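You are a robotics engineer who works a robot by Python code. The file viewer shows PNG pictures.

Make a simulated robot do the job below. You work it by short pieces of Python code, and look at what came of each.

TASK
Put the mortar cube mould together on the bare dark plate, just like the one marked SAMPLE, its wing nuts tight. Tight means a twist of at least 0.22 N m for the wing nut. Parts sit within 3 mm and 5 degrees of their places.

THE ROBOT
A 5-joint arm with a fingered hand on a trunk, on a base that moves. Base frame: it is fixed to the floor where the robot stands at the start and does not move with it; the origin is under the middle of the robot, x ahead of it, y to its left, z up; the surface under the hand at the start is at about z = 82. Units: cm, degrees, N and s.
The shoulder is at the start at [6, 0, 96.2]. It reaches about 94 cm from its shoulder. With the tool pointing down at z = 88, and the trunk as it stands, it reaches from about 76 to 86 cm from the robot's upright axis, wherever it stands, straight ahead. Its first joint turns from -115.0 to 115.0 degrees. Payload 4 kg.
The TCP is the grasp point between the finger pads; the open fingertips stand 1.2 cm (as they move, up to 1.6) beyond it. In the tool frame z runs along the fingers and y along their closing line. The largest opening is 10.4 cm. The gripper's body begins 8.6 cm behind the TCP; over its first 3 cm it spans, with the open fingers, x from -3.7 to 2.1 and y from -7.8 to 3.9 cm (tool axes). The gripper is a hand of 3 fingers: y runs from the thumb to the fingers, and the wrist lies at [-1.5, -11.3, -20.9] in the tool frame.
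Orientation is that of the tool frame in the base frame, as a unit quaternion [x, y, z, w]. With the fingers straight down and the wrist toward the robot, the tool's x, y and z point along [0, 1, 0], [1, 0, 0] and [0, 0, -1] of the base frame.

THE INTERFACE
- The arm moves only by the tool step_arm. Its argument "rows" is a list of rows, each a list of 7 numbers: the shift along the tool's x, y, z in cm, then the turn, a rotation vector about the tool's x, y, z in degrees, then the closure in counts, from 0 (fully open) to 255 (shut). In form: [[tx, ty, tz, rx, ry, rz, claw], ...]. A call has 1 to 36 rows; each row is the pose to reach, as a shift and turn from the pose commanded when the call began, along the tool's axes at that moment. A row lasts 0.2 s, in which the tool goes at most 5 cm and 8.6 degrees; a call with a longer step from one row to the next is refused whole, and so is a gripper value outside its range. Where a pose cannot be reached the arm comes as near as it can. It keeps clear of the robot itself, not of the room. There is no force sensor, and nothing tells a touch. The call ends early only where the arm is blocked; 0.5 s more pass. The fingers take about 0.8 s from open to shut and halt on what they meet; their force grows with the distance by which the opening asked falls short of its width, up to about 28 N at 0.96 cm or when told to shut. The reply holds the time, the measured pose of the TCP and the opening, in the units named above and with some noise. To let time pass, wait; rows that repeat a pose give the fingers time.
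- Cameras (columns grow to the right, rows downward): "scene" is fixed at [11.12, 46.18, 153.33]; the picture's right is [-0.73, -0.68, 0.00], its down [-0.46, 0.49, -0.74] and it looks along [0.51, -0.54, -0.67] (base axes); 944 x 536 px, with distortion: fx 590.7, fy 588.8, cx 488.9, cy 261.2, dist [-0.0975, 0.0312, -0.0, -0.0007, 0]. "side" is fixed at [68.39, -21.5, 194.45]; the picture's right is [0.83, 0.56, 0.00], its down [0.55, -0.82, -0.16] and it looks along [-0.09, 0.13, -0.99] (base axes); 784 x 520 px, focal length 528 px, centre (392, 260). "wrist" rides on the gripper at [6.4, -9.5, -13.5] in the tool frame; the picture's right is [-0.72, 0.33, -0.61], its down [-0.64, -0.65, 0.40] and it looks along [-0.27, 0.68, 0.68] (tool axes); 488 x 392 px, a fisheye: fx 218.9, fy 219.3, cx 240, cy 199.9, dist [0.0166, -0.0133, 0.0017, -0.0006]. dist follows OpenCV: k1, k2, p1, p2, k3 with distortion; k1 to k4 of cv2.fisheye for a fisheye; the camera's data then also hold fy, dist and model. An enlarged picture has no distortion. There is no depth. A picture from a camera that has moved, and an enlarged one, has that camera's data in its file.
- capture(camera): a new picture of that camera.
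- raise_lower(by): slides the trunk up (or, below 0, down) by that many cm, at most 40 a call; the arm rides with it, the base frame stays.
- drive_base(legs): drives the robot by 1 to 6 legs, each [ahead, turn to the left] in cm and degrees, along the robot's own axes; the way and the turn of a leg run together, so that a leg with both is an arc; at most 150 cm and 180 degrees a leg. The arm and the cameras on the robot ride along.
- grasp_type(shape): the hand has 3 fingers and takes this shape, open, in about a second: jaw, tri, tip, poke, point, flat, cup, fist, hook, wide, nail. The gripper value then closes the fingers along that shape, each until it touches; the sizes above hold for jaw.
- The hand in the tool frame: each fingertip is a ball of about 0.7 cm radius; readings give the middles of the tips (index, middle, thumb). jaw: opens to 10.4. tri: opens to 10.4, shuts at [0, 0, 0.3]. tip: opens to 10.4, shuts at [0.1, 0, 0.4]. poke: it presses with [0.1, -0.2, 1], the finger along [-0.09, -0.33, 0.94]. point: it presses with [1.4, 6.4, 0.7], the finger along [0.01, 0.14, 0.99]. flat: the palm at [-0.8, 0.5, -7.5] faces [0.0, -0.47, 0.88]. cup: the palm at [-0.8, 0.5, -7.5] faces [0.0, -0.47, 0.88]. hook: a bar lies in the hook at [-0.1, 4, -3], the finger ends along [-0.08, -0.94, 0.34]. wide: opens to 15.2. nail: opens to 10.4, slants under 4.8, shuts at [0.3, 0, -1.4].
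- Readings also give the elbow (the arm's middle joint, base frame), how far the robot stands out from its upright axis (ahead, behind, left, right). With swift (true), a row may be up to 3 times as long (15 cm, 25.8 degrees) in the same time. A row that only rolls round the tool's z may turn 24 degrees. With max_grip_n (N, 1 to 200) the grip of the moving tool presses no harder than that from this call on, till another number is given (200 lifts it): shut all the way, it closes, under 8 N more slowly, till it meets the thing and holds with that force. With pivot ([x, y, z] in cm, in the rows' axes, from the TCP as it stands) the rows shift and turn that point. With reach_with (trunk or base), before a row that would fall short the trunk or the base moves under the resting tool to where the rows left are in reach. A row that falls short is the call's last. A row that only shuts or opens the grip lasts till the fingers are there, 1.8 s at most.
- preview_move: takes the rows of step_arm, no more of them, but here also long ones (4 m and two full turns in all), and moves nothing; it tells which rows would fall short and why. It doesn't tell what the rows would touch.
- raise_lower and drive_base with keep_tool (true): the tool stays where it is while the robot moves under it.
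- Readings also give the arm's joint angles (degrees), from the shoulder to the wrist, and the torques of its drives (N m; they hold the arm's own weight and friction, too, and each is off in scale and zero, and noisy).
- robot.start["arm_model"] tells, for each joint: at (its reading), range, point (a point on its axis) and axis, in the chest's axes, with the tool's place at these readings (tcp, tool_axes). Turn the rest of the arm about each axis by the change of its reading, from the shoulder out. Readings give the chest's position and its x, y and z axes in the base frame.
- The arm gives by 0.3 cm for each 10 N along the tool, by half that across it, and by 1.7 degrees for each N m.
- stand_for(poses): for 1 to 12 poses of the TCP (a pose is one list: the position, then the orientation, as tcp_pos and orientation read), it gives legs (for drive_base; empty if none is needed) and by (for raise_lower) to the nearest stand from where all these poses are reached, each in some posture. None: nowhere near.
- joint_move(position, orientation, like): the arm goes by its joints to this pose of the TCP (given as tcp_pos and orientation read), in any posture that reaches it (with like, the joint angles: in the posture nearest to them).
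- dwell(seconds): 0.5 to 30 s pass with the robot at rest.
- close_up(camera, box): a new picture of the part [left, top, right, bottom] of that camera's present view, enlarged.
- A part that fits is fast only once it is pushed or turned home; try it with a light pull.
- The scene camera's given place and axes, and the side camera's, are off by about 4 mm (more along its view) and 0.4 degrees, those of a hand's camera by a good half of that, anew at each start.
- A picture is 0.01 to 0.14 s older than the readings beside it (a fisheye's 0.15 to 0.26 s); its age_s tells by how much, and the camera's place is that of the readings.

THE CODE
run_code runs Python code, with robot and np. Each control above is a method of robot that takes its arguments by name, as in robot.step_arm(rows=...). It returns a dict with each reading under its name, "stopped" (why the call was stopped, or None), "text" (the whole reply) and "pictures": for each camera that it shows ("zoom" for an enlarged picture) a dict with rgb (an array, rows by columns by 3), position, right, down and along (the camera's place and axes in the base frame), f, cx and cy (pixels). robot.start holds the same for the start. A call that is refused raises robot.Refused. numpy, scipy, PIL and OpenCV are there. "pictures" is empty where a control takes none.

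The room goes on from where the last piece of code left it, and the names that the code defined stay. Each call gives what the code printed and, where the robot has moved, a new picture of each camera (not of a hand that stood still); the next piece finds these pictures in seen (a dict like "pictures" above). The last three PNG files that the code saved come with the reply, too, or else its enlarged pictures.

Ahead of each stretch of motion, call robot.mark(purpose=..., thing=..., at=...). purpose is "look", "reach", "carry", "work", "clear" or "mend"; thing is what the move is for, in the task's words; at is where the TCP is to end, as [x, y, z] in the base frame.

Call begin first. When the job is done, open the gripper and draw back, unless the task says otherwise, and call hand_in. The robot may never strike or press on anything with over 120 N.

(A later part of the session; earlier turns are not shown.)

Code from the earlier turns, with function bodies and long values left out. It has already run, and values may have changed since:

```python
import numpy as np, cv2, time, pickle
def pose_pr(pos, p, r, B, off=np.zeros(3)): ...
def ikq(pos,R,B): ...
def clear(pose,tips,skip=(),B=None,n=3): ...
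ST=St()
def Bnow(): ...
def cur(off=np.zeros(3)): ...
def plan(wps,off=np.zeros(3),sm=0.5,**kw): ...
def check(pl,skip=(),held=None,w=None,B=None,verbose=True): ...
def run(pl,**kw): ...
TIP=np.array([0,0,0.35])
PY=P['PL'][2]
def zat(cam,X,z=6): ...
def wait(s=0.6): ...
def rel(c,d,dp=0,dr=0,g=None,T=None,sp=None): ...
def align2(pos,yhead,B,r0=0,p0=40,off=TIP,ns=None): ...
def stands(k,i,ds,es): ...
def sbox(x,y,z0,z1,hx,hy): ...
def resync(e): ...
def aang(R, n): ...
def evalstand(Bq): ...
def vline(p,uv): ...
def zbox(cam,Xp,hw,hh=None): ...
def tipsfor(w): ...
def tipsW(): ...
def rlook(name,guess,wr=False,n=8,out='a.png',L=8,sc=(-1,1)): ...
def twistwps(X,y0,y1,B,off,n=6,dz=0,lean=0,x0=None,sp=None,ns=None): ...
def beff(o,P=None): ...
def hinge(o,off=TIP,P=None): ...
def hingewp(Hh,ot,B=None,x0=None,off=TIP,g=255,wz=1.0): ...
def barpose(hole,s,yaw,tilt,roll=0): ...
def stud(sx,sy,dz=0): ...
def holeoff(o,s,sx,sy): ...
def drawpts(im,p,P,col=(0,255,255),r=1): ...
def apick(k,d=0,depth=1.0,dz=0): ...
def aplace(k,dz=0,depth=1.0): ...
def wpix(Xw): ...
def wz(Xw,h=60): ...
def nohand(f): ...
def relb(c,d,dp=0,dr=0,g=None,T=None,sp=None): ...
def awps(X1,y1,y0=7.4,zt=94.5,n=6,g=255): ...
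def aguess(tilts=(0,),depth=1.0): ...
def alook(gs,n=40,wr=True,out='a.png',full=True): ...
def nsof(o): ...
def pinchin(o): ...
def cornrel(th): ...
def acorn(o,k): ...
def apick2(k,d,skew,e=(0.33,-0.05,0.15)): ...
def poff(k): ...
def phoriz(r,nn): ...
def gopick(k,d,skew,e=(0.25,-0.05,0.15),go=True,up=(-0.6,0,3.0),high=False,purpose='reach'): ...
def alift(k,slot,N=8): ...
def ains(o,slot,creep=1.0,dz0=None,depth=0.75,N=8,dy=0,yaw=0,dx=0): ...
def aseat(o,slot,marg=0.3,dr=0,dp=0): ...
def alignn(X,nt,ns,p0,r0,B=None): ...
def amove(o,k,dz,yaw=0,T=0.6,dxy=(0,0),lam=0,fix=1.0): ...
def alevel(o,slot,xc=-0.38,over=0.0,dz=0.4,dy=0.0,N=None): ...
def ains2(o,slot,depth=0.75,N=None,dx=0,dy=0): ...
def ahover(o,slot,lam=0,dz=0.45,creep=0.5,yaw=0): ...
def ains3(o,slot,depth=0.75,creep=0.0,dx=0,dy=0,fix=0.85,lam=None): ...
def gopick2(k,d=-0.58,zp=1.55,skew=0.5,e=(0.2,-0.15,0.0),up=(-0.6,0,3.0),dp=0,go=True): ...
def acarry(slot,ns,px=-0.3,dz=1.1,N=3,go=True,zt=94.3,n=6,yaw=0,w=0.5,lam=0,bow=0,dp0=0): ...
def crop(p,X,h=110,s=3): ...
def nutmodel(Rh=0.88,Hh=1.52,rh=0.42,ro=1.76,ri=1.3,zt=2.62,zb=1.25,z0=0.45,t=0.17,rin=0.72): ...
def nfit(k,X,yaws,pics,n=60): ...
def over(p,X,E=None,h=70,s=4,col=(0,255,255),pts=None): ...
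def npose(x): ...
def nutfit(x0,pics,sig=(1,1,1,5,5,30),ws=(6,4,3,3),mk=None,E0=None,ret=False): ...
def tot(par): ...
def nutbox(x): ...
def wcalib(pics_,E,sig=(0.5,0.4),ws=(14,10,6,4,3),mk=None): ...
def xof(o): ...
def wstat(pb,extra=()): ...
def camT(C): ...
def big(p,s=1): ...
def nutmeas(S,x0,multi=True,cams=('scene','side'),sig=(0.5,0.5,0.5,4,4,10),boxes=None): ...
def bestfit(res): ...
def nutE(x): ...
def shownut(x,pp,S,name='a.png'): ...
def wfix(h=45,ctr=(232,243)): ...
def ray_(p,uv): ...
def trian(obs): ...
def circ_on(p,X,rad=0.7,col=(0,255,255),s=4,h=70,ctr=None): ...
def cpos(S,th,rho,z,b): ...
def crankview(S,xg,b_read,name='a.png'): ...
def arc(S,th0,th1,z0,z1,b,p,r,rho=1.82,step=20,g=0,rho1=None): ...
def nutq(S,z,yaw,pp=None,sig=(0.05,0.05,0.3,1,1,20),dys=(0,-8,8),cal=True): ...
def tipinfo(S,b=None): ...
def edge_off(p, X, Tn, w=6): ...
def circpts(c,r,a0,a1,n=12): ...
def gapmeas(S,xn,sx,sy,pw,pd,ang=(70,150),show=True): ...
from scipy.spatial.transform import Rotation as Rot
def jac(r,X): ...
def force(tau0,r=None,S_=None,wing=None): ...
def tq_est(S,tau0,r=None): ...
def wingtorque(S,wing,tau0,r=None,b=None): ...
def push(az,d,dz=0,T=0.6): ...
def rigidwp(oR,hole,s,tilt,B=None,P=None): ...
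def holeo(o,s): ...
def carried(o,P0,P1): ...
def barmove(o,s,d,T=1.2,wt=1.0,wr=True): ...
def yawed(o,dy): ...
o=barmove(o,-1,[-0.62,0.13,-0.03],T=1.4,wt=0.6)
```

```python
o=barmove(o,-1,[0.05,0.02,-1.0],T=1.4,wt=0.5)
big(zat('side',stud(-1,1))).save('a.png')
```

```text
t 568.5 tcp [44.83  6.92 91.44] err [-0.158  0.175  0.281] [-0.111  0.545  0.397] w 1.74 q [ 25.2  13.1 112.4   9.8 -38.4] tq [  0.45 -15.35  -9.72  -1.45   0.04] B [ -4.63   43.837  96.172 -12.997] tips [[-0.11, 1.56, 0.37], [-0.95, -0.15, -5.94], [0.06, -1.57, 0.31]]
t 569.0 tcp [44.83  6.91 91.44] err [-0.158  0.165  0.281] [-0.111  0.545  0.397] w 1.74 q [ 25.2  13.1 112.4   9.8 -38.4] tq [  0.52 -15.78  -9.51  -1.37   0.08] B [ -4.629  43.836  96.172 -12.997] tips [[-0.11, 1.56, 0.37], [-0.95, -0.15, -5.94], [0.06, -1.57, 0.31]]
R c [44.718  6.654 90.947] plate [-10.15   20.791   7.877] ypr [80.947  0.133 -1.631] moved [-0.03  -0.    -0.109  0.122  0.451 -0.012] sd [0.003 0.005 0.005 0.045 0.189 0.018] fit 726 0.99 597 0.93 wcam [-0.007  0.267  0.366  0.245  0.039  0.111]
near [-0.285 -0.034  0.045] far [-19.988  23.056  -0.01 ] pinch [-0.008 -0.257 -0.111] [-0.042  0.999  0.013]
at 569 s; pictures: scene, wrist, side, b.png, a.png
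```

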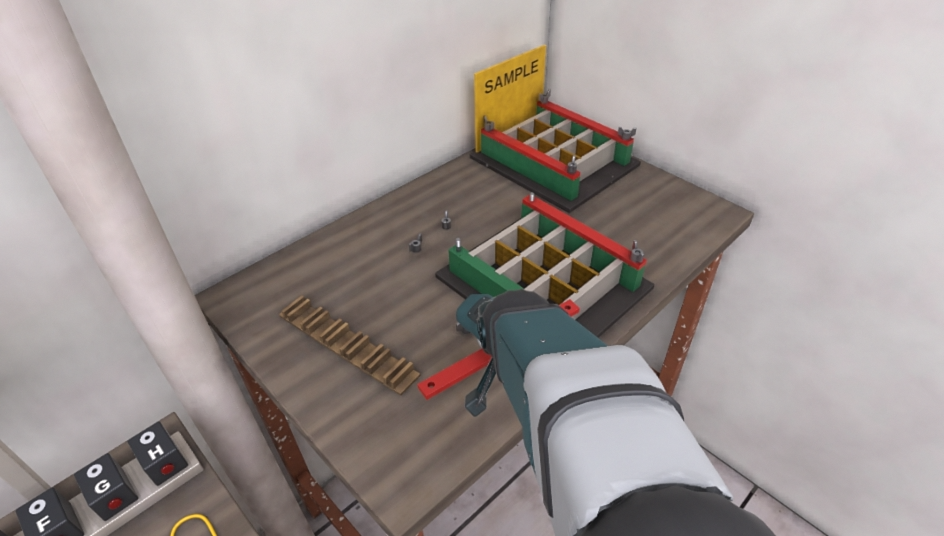

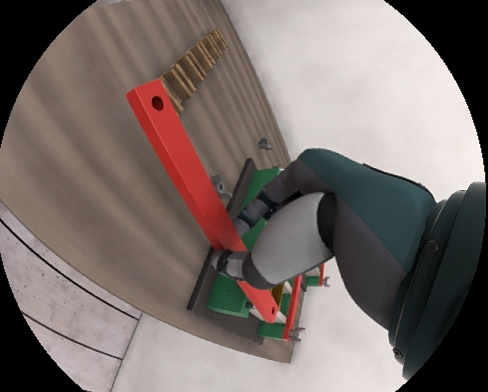

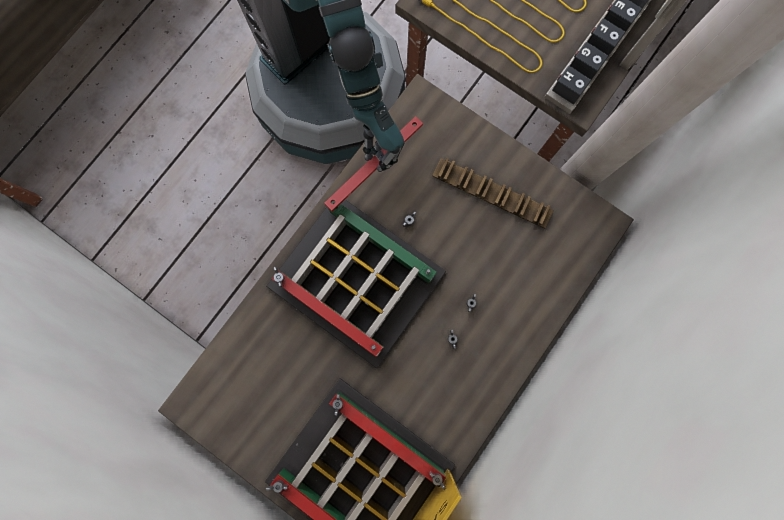

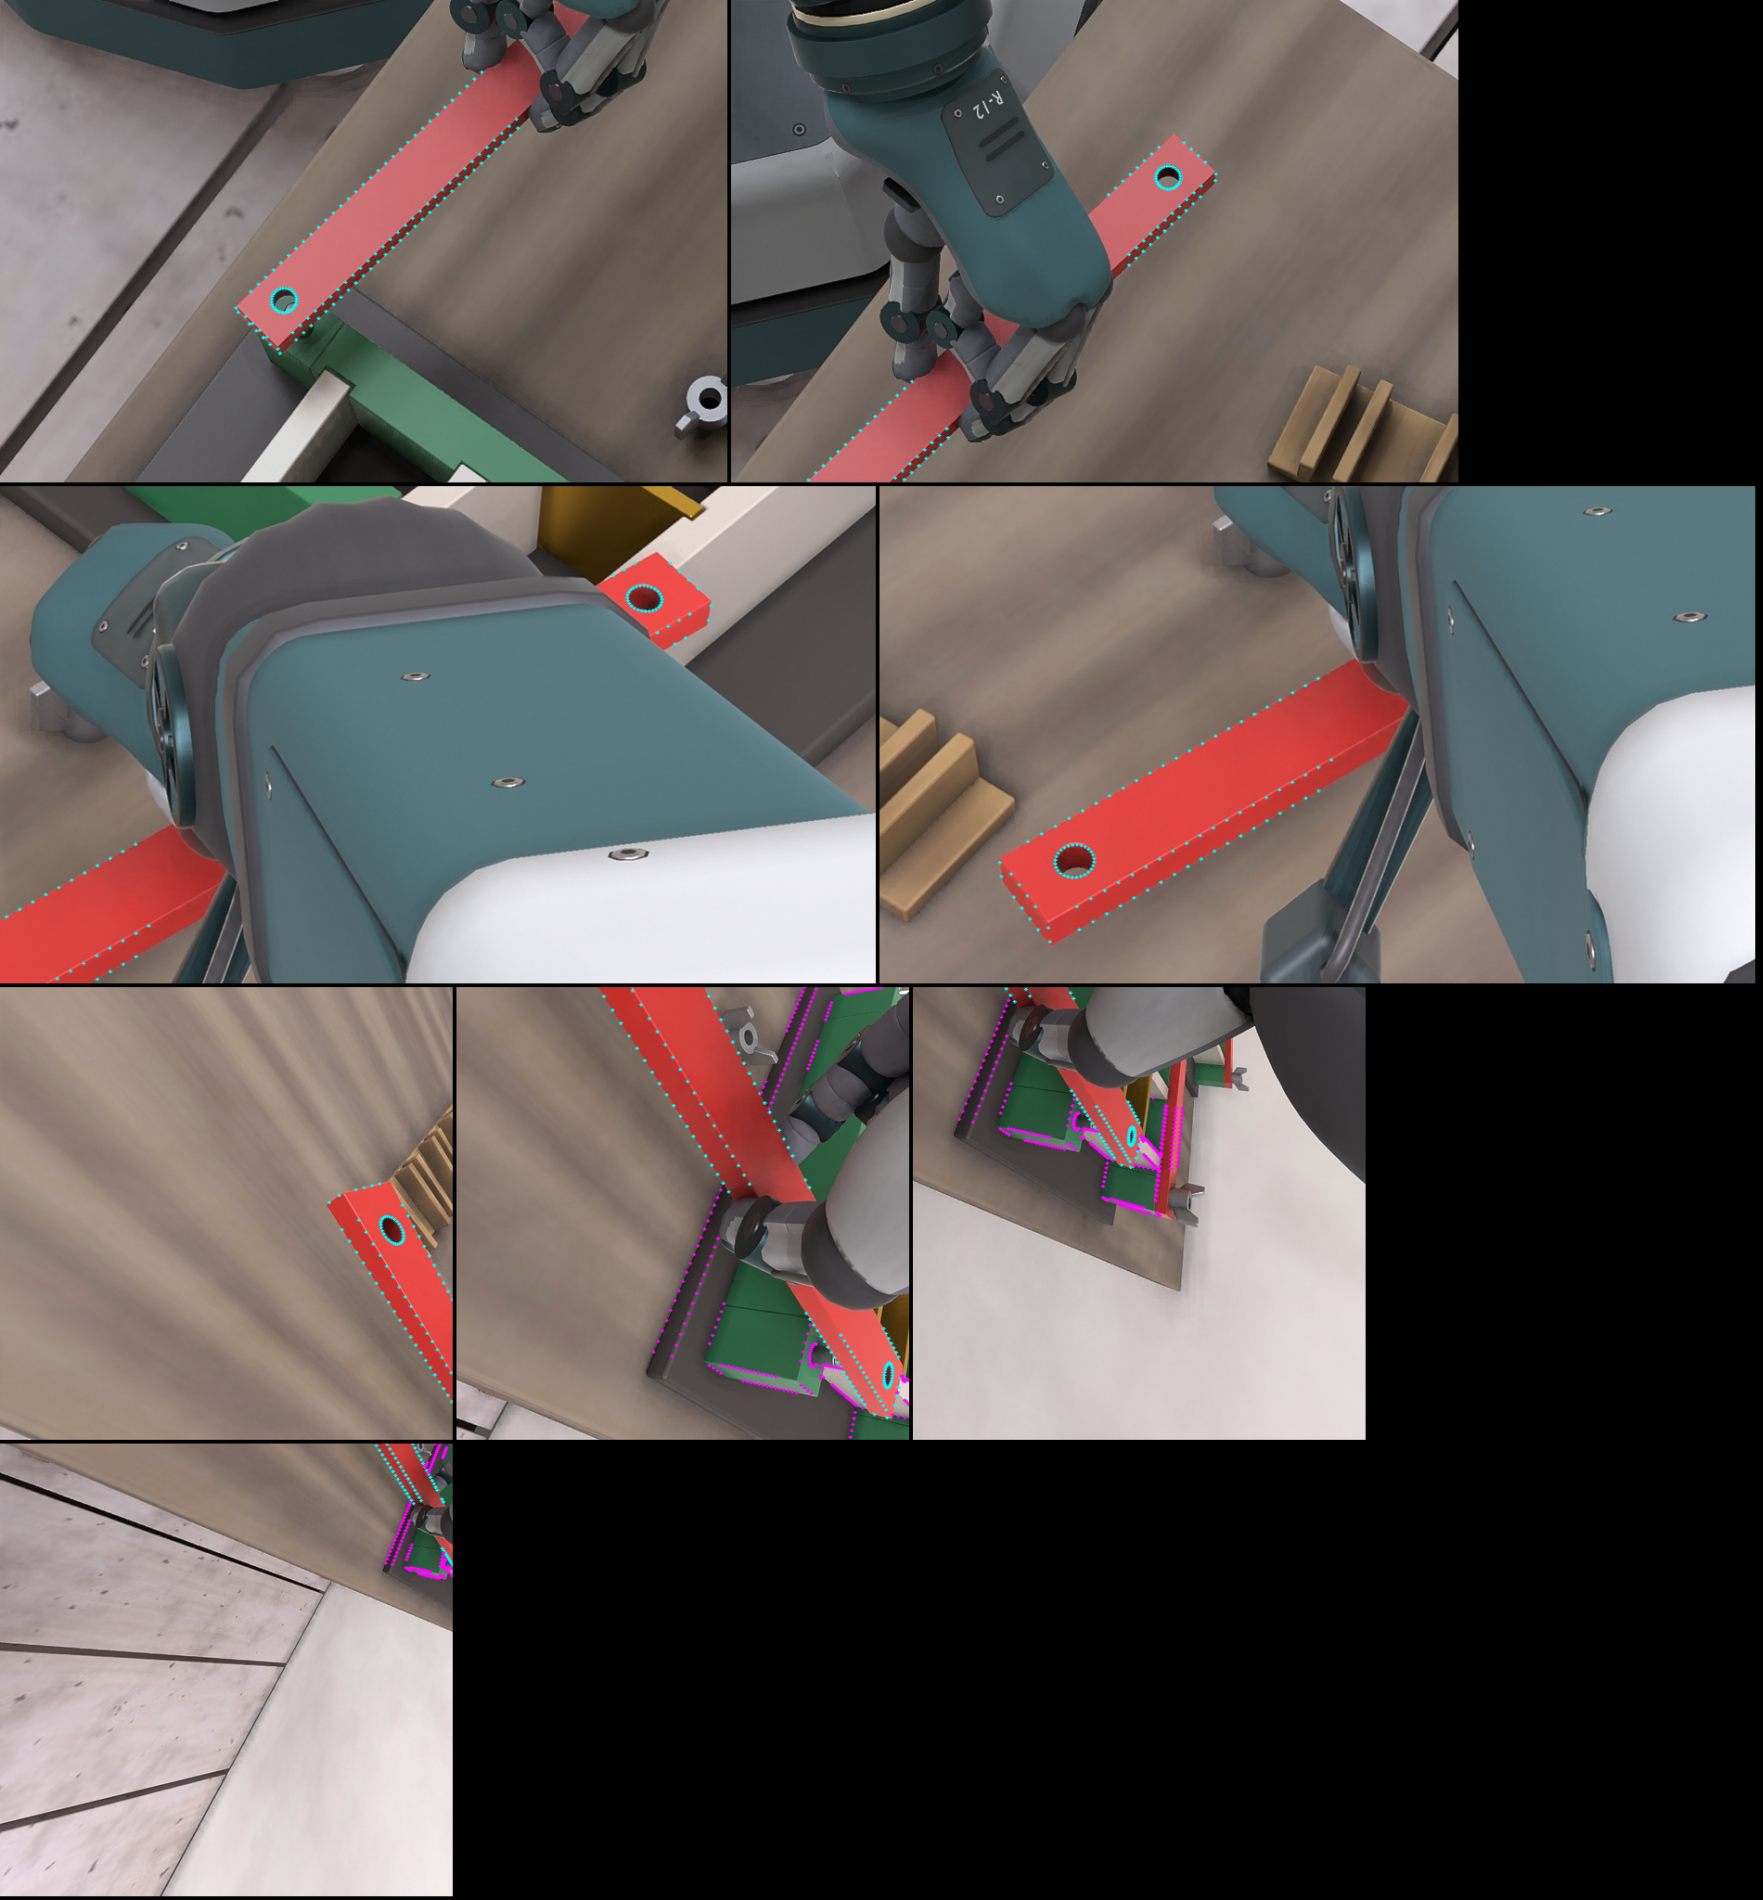

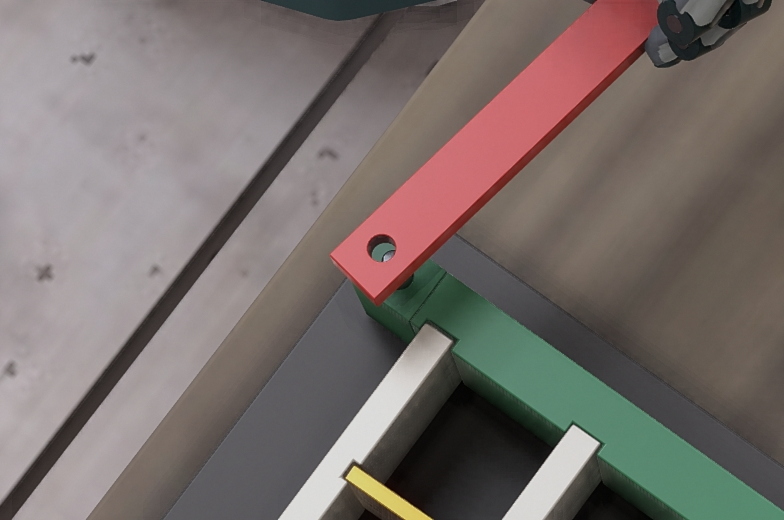

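```python
o=barmove(o,-1,[0.5,0.03,0.0],T=1.4,wt=0.5)
big(zat('side',stud(-1,1))).save('a.png')
```

```text
t 571.1 tcp [45.29  6.88 91.47] err [-0.139  0.112  0.311] [0.051 0.393 0.223] w 1.74 q [ 25.   13.6 111.8   9.9 -38.2] tq [  0.42 -15.86  -9.78  -1.38   0.04] B [ -4.629  43.836  96.172 -12.997] tips [[-0.11, 1.56, 0.37], [-0.95, -0.15, -5.94], [0.06, -1.57, 0.31]]
t 571.6 tcp [45.29  6.88 91.47] err [-0.139  0.112  0.311] [0.051 0.393 0.223] w 1.74 q [ 25.   13.6 111.8   9.9 -38.2] tq [  0.4  -16.05  -9.74  -1.44   0.04] B [ -4.628  43.835  96.172 -12.997] tips [[-0.11, 1.56, 0.37], [-0.95, -0.15, -5.94], [0.06, -1.57, 0.31]]
R c [45.12   6.671 90.89 ] plate [-9.748 20.824  7.82 ] ypr [80.655 -3.808 -1.21 ] moved [-0.004  0.003 -0.002 -0.014 -0.251 -0.059] sd [0.003 0.005 0.005 0.045 0.191 0.024] fit 698 0.97 665 0.95 wcam [-0.01   0.215  0.245  0.278  0.093  0.204]
near [ 0.063  0.067 -0.815] far [-19.53   23.087   0.738] pinch [ 0.003 -0.297 -0.053] [-0.05   0.998  0.024]
at 572 s; pictures: scene, wrist, side, b.png, a.png
```

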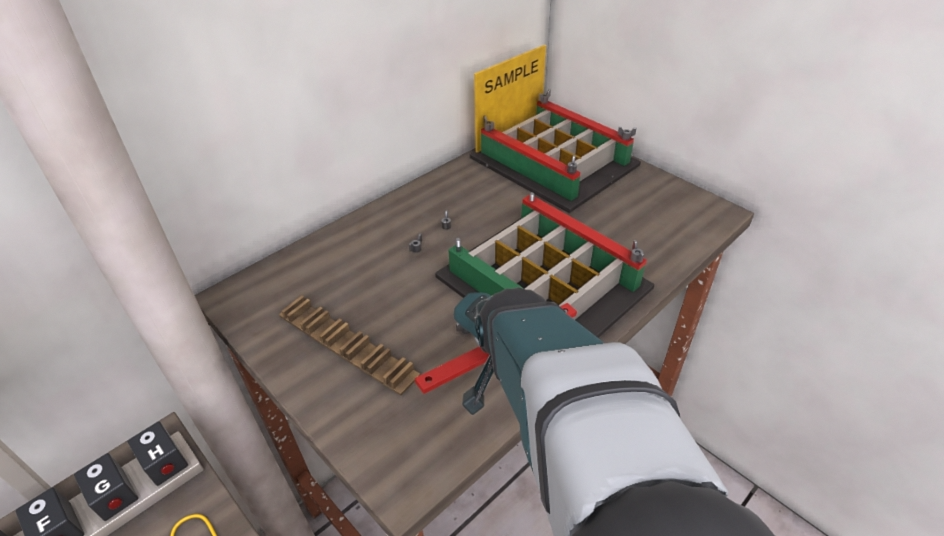

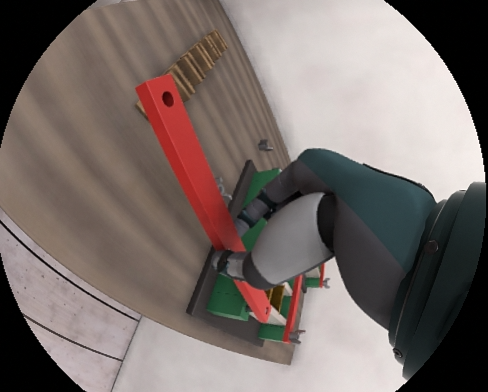

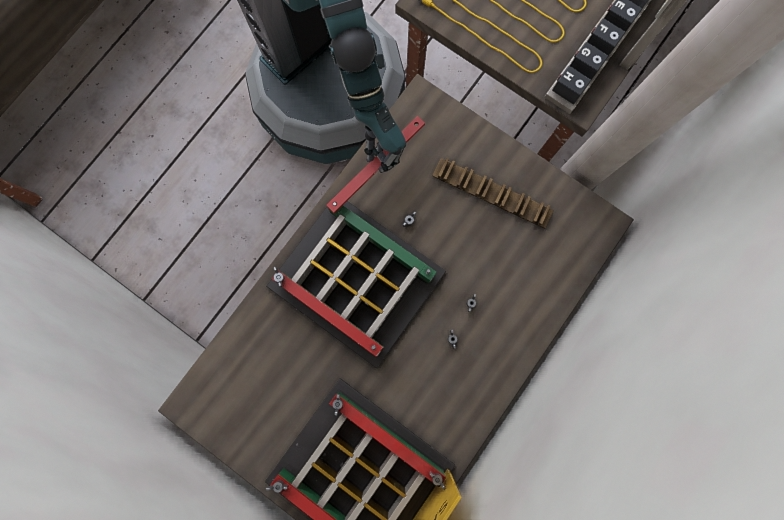

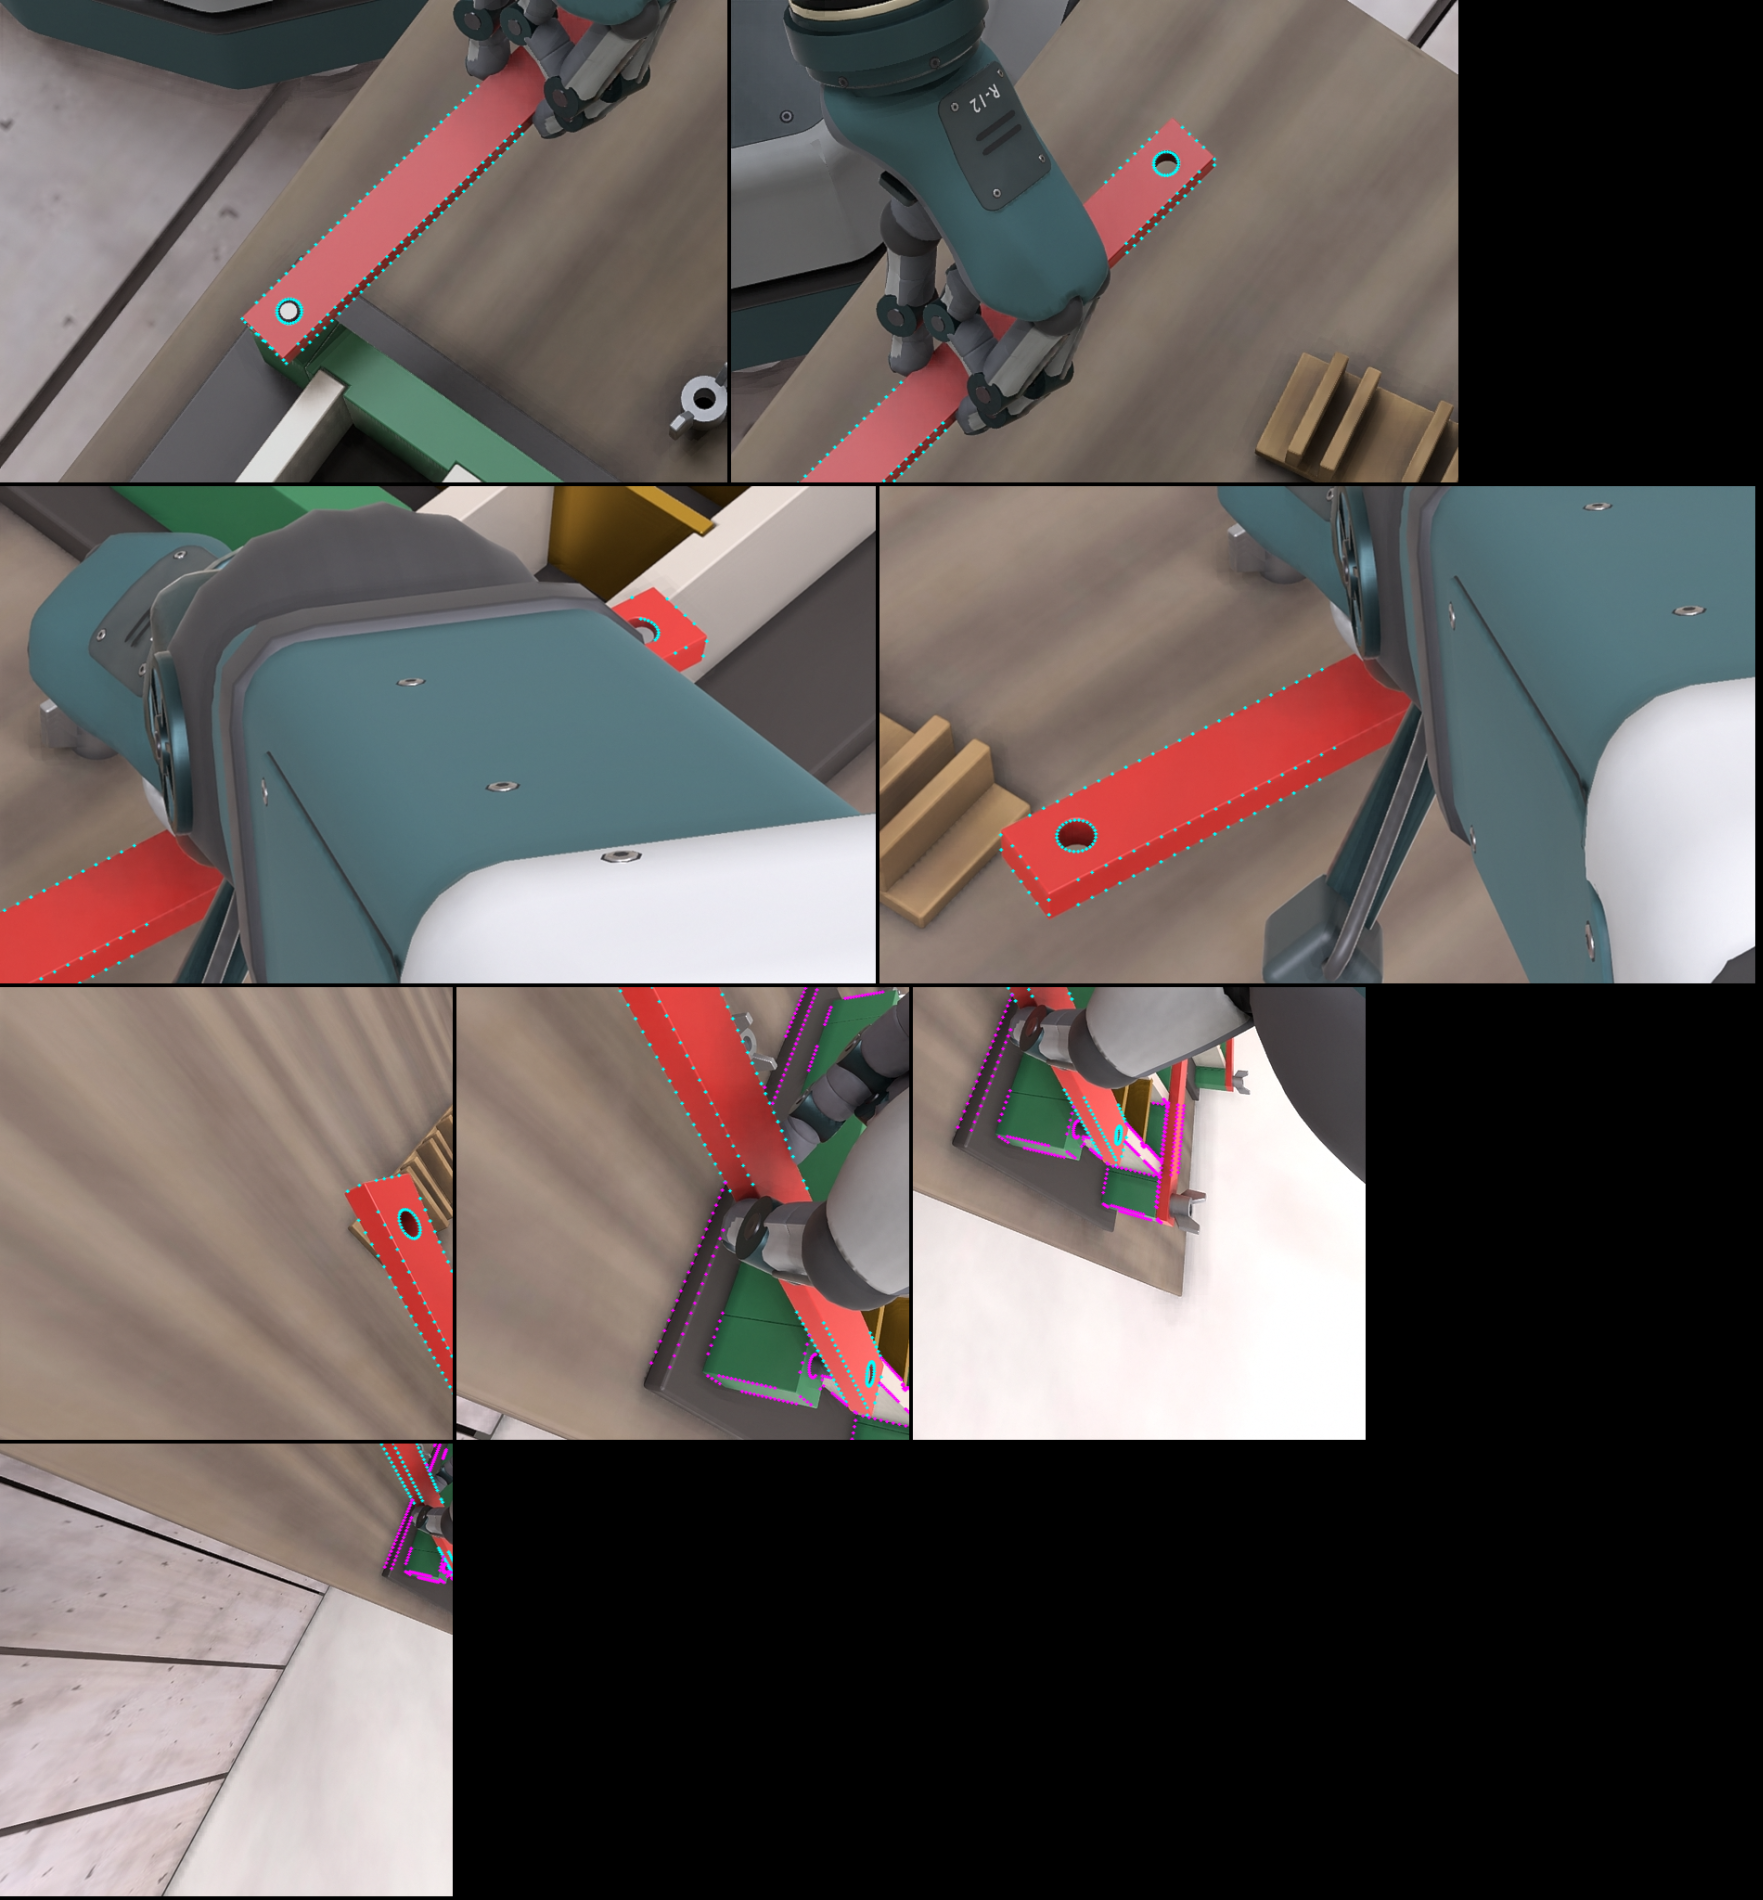

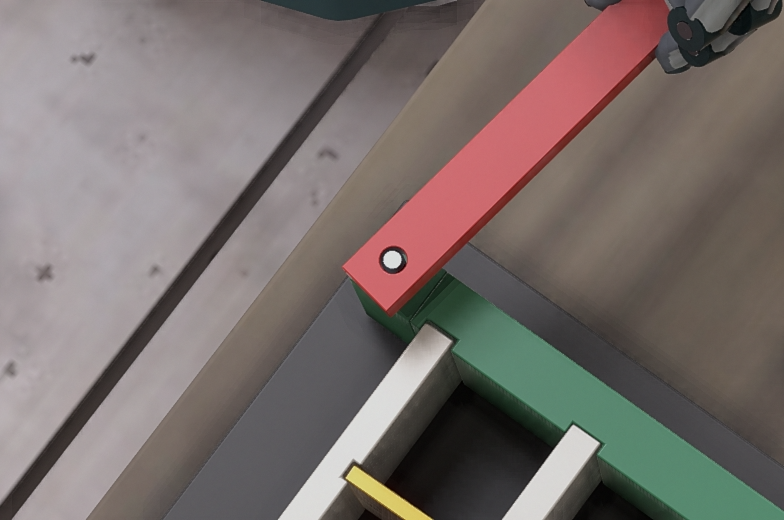

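```python
def swingwps(o,yaws,zc,bias,ns=None,under=0,x0=None):
    # o: present bar pose; yaws: plate yaws; zc: bar centre heights
    B=Bnow(); c=cur(TIP); SN=stud(-1,1)
    pw_=np.array(c[:3])+bias; rad=np.hypot(*(pw_-SN)[:2]); dz=pw_[2]-o[0][2]
    ang0=np.degrees(np.arctan2(*(pw_-SN)[1::-1]))-np.degrees(np.arctan2(o[1][1,0],o[1][0,0]))
    ns=nsof(o) if ns is None else ns
    out=[]; pr=np.array(c[3:5])
    for i,(y,z) in enumerate(zip(yaws,zc)):
        yb=y+PY; a=np.radians(yb+ang0)
        pos=np.array([SN[0]+rad*np.cos(a),SN[1]+rad*np.sin(a),z+dz])-bias
        u=under[i] if np.ndim(under) else under
        pr,_=align2(pos,yb-90+u,B,r0=pr[1],p0=pr[0],off=TIP,ns=ns)
        out.append([*pos,pr[0],pr[1],255])
    return out,rad,ang0
bias=np.array([-0.27,-0.03,0.05])
yaws=[80.6,72,62,52,42,32,22,12,6,0]
wps,rad,ang0=swingwps(o,yaws,[89.6]*10,bias,ns=np.array([-0.03,1,0.015]))
print(rad,ang0,cur(TIP))
for y,w in zip(yaws,wps):
    P,R=pose_pr(np.array(w[:3]),w[3],w[4],Bnow(),TIP)[:2]
    print(y,np.round(w[:5],2),'lean %.1f'%np.degrees(np.arcsin(R[2,0])),np.round(ikq(P,R,Bnow()),0),clear((P,R),tipsfor(1.75))[:3])
```

```text
11.632013993807645 -0.39865304858003014 [ 45.413   6.616  90.844  45.064 -37.832]
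80.6 [ 45.42   6.61  89.55  43.17 -36.29] lean -23.9 [ 25.  16. 111.  10. -36.] [(6.91, 'table'), (8.67, 'n2'), (9.58, 'G1')]
72 [ 47.1    6.12  89.55  40.12 -24.99] lean -15.8 [ 25.  19. 105.  16. -25.] [(6.93, 'table'), (7.33, 'n2'), (8.94, 'G1')]
62 [ 48.92   5.24  89.55  38.3  -12.63] lean -7.8 [ 26.  23.  98.  20. -13.] [(5.97, 'n2'), (6.95, 'table'), (7.89, 'G1')]
52 [50.57  4.05 89.55 37.85 -0.76] lean -0.5 [26. 26. 94. 22. -1.] [(5.08, 'n2'), (6.41, 'G1'), (6.98, 'table')]
42 [51.98  2.6  89.55 38.57 10.86] lean 6.8 [27. 29. 90. 22. 11.] [(4.58, 'n2'), (4.83, 'G1'), (6.24, 'WC')]
32 [53.12  0.93 89.55 40.52 22.49] lean 14.4 [28. 30. 89. 20. 22.] [(3.27, 'G1'), (4.45, 'n2'), (4.96, 'WC')]
22 [53.96 -0.92 89.55 44.05 34.41] lean 23.1 [29. 31. 89. 15. 34.] [(1.66, 'G1'), (3.75, 'WD'), (3.94, 'WC')]
12 [54.46 -2.89 89.55 50.03 47.2 ] lean 34.2 [31. 32. 92.  5. 47.] [(0.96, 'G1'), (2.28, 'WD'), (3.05, 'WC')]
6 [54.59 -4.1  89.55 55.7  55.83] lean 43.1 [31. 33. 96. -4. 56.] [(0.98, 'G1'), (1.89, 'WD'), (2.67, 'WC')]
0 [54.59 -5.32 89.55 64.73 66.31] lean 55.9 [ 32.  34. 100. -19.  66.] [(0.85, 'G1'), (1.91, 'WC'), (2.0, 'WD')]
at 572 s; pictures: none, as the robot has not moved
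```

```python
yaws=[80.3,74,64,54,44]
wps,rad,ang0=swingwps(o,yaws,[89.75,89.55,89.55,89.55,89.55],bias,ns=np.array([-0.03,1,0.015]),under=[0,0,1,2,3])
Ts=[-1.0,-0.8,-0.8,-0.8,-0.9]
pl=plan([w+[t] for w,t in zip(wps,Ts)],off=TIP)
print(len(pl)); check(pl)
r=run(pl)
g=[barpose(stud(-1,1)+[0,0,dz],-1,44+PY,tl) for dz,tl in((-2.3,4.5),(-2.0,3),(-1.7,1.5))]
o=rlook('R',g,wr=True,out='b.png')
print('near',holeoff(o,-1,-1,1),'far',holeoff(o,1,1,1),'pinch',pinchin(o),nsof(o))
```

```text
24
rows 24 joint margin 32.1 q_end [26.708 28.338 90.444 23.167  4.981] hand [(4.82, 'n2', 23), (5.43, 'G1', 23), (6.72, 'WC', 23), (6.88, 'table', 10), (7.58, 'plate', 19)] held []
t 577.3 tcp [51.55  3.1  90.07] err [-0.154  0.197  0.217] [-0.392  0.317  0.573] w 1.74 q [26.7 27.9 90.7 23.3  4.2] tq [  0.28 -20.45  -9.83  -1.33   0.11] B [ -4.628  43.835  96.173 -12.997] tips [[-0.11, 1.56, 0.37], [-0.95, -0.15, -5.94], [0.06, -1.57, 0.31]]
R c [51.413  2.922 89.43 ] plate [-3.307 17.337  6.36 ] ypr [44.114  0.688 -1.2  ] moved [ 0.004 -0.013  0.03  -0.233 -0.009  0.034] sd [0.005 0.004 0.005 0.133 0.123 0.018] fit 681 0.99 225 0.89 wcam [-0.074  0.306  0.268  0.284  0.123  0.178]
near [-0.006 -0.088 -1.359] far [-6.602 16.186 -1.64 ] pinch [ 0.222 -0.214  0.072] [-0.079  0.997 -0.009]
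at 577 s; pictures: scene, wrist, side, b.png
```

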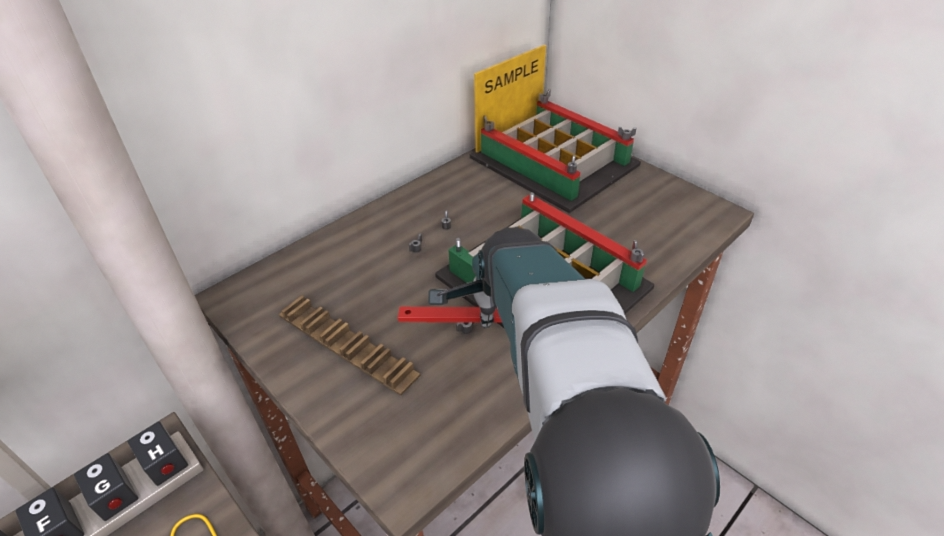

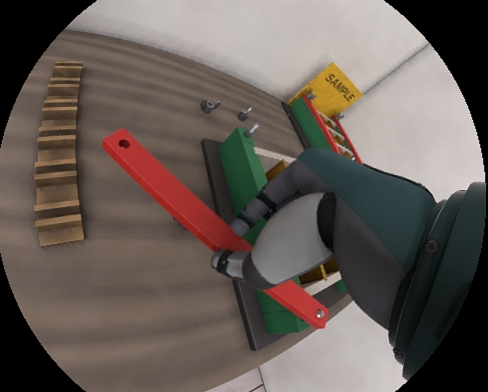

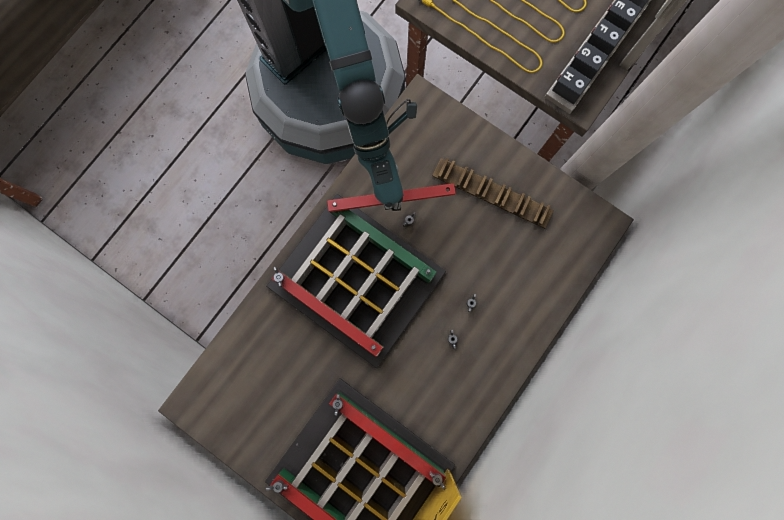

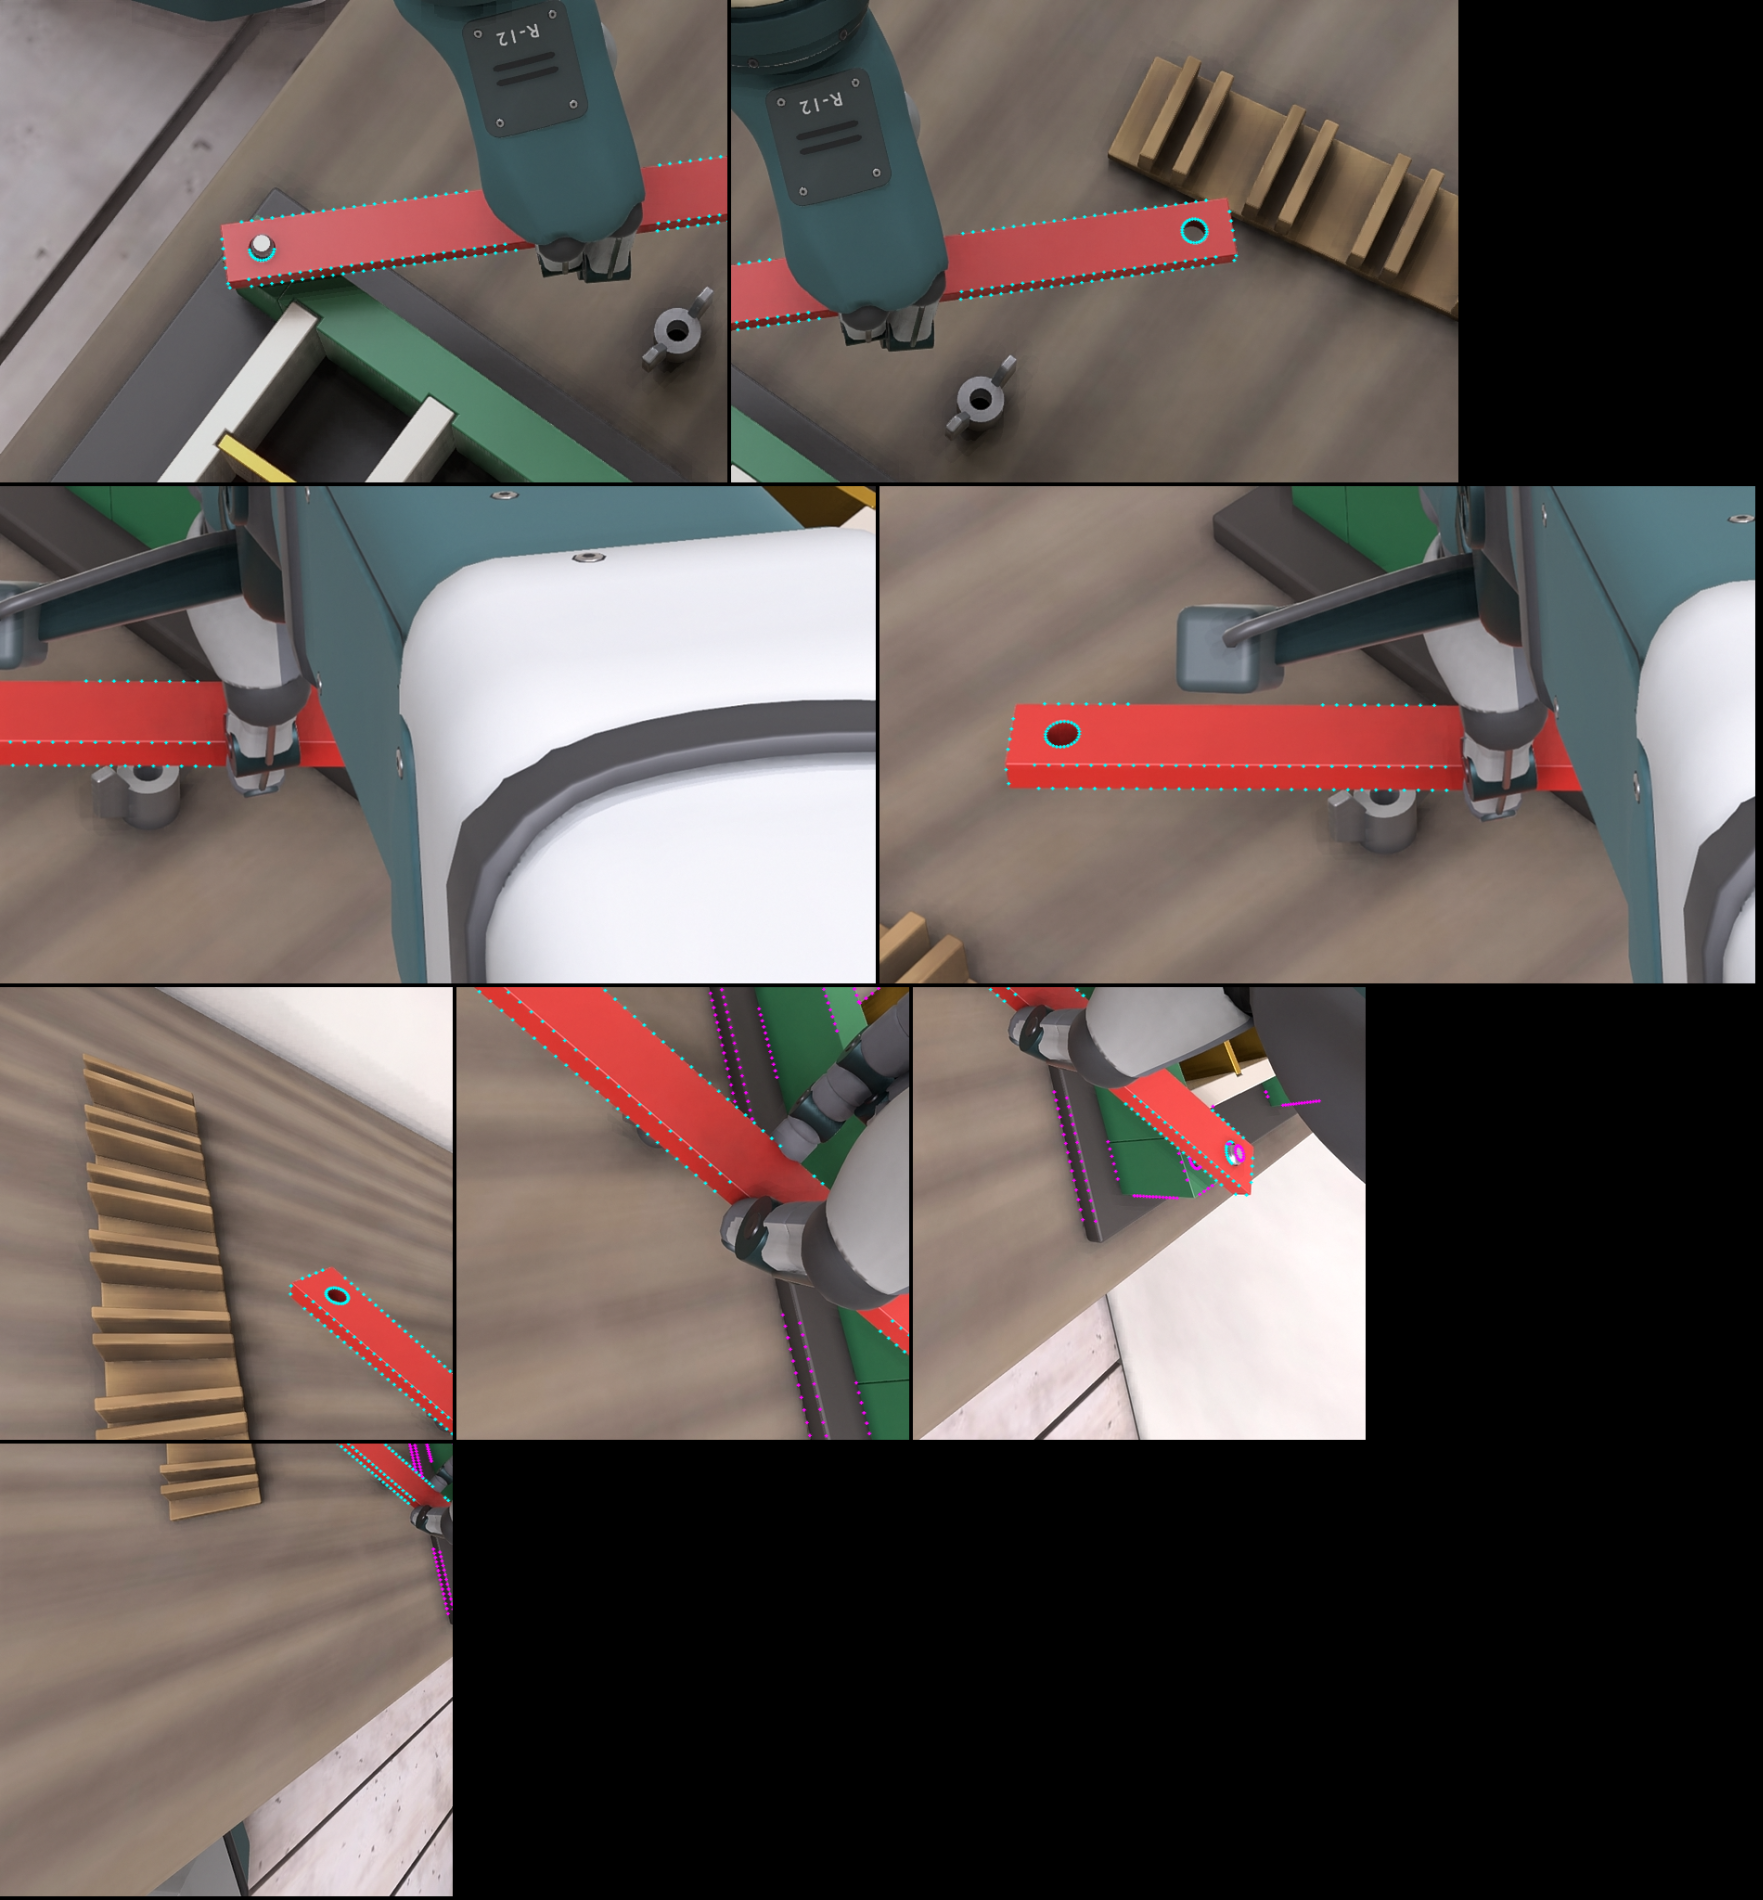

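```python
yaws=[34,24,14]
wps,rad,ang0=swingwps(o,yaws,[89.75,90.05,90.25],bias,ns=np.array([-0.03,1,0.015]),under=[4.5,6,7])
print(rad,ang0)
Ts=[-0.9,-0.8,-1.0]
pl=plan([w+[t] for w,t in zip(wps,Ts)],off=TIP)
print(len(pl)); check(pl)
r=run(pl)
g=[barpose(stud(-1,1)+[0,0,dz],-1,14+PY,tl) for dz,tl in((-1.36,3.3),(-2.0,6.5),(-0.8,0.6))]
o=rlook('R',g,wr=True,out='b.png')
print('near',holeoff(o,-1,-1,1),'far',holeoff(o,1,1,1),'pinch',pinchin(o),nsof(o))
```

```text
11.632013993807648 -0.5130473255730337
16
rows 16 joint margin 46.4 q_end [30.011 32.992 85.551 17.274 34.776] hand [(1.85, 'G1', 15), (3.54, 'WD', 15), (3.93, 'WC', 15), (4.73, 'n2', 4), (6.94, 'plate', 1)] held []
t 580.9 tcp [54.23 -2.37 90.82] err [-0.025  0.18   0.175] [0.138 0.395 0.323] w 1.74 q [29.9 32.7 85.7 17.7 34.4] tq [  0.97 -21.38 -10.6   -1.53   0.13] B [ -4.627  43.834  96.173 -12.997] tips [[-0.11, 1.56, 0.37], [-0.95, -0.15, -5.94], [0.06, -1.57, 0.31]]
R c [54.147 -2.365 90.123] plate [-0.359 12.167  7.053] ypr [14.631 -2.74  -0.981] moved [ 0.006 -0.026  0.1   -0.028  0.56   0.136] sd [0.006 0.003 0.005 0.173 0.055 0.023] fit 704 1.0 576 0.89 wcam [-0.004  0.308  0.421 -0.032 -0.348 -0.163]
near [ 0.057 -0.062 -1.365] far [-0.727  5.837 -0.248] pinch [ 0.215 -0.198  0.188] [-0.125  0.991 -0.045]
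at 581 s; pictures: scene, wrist, side, b.png
```

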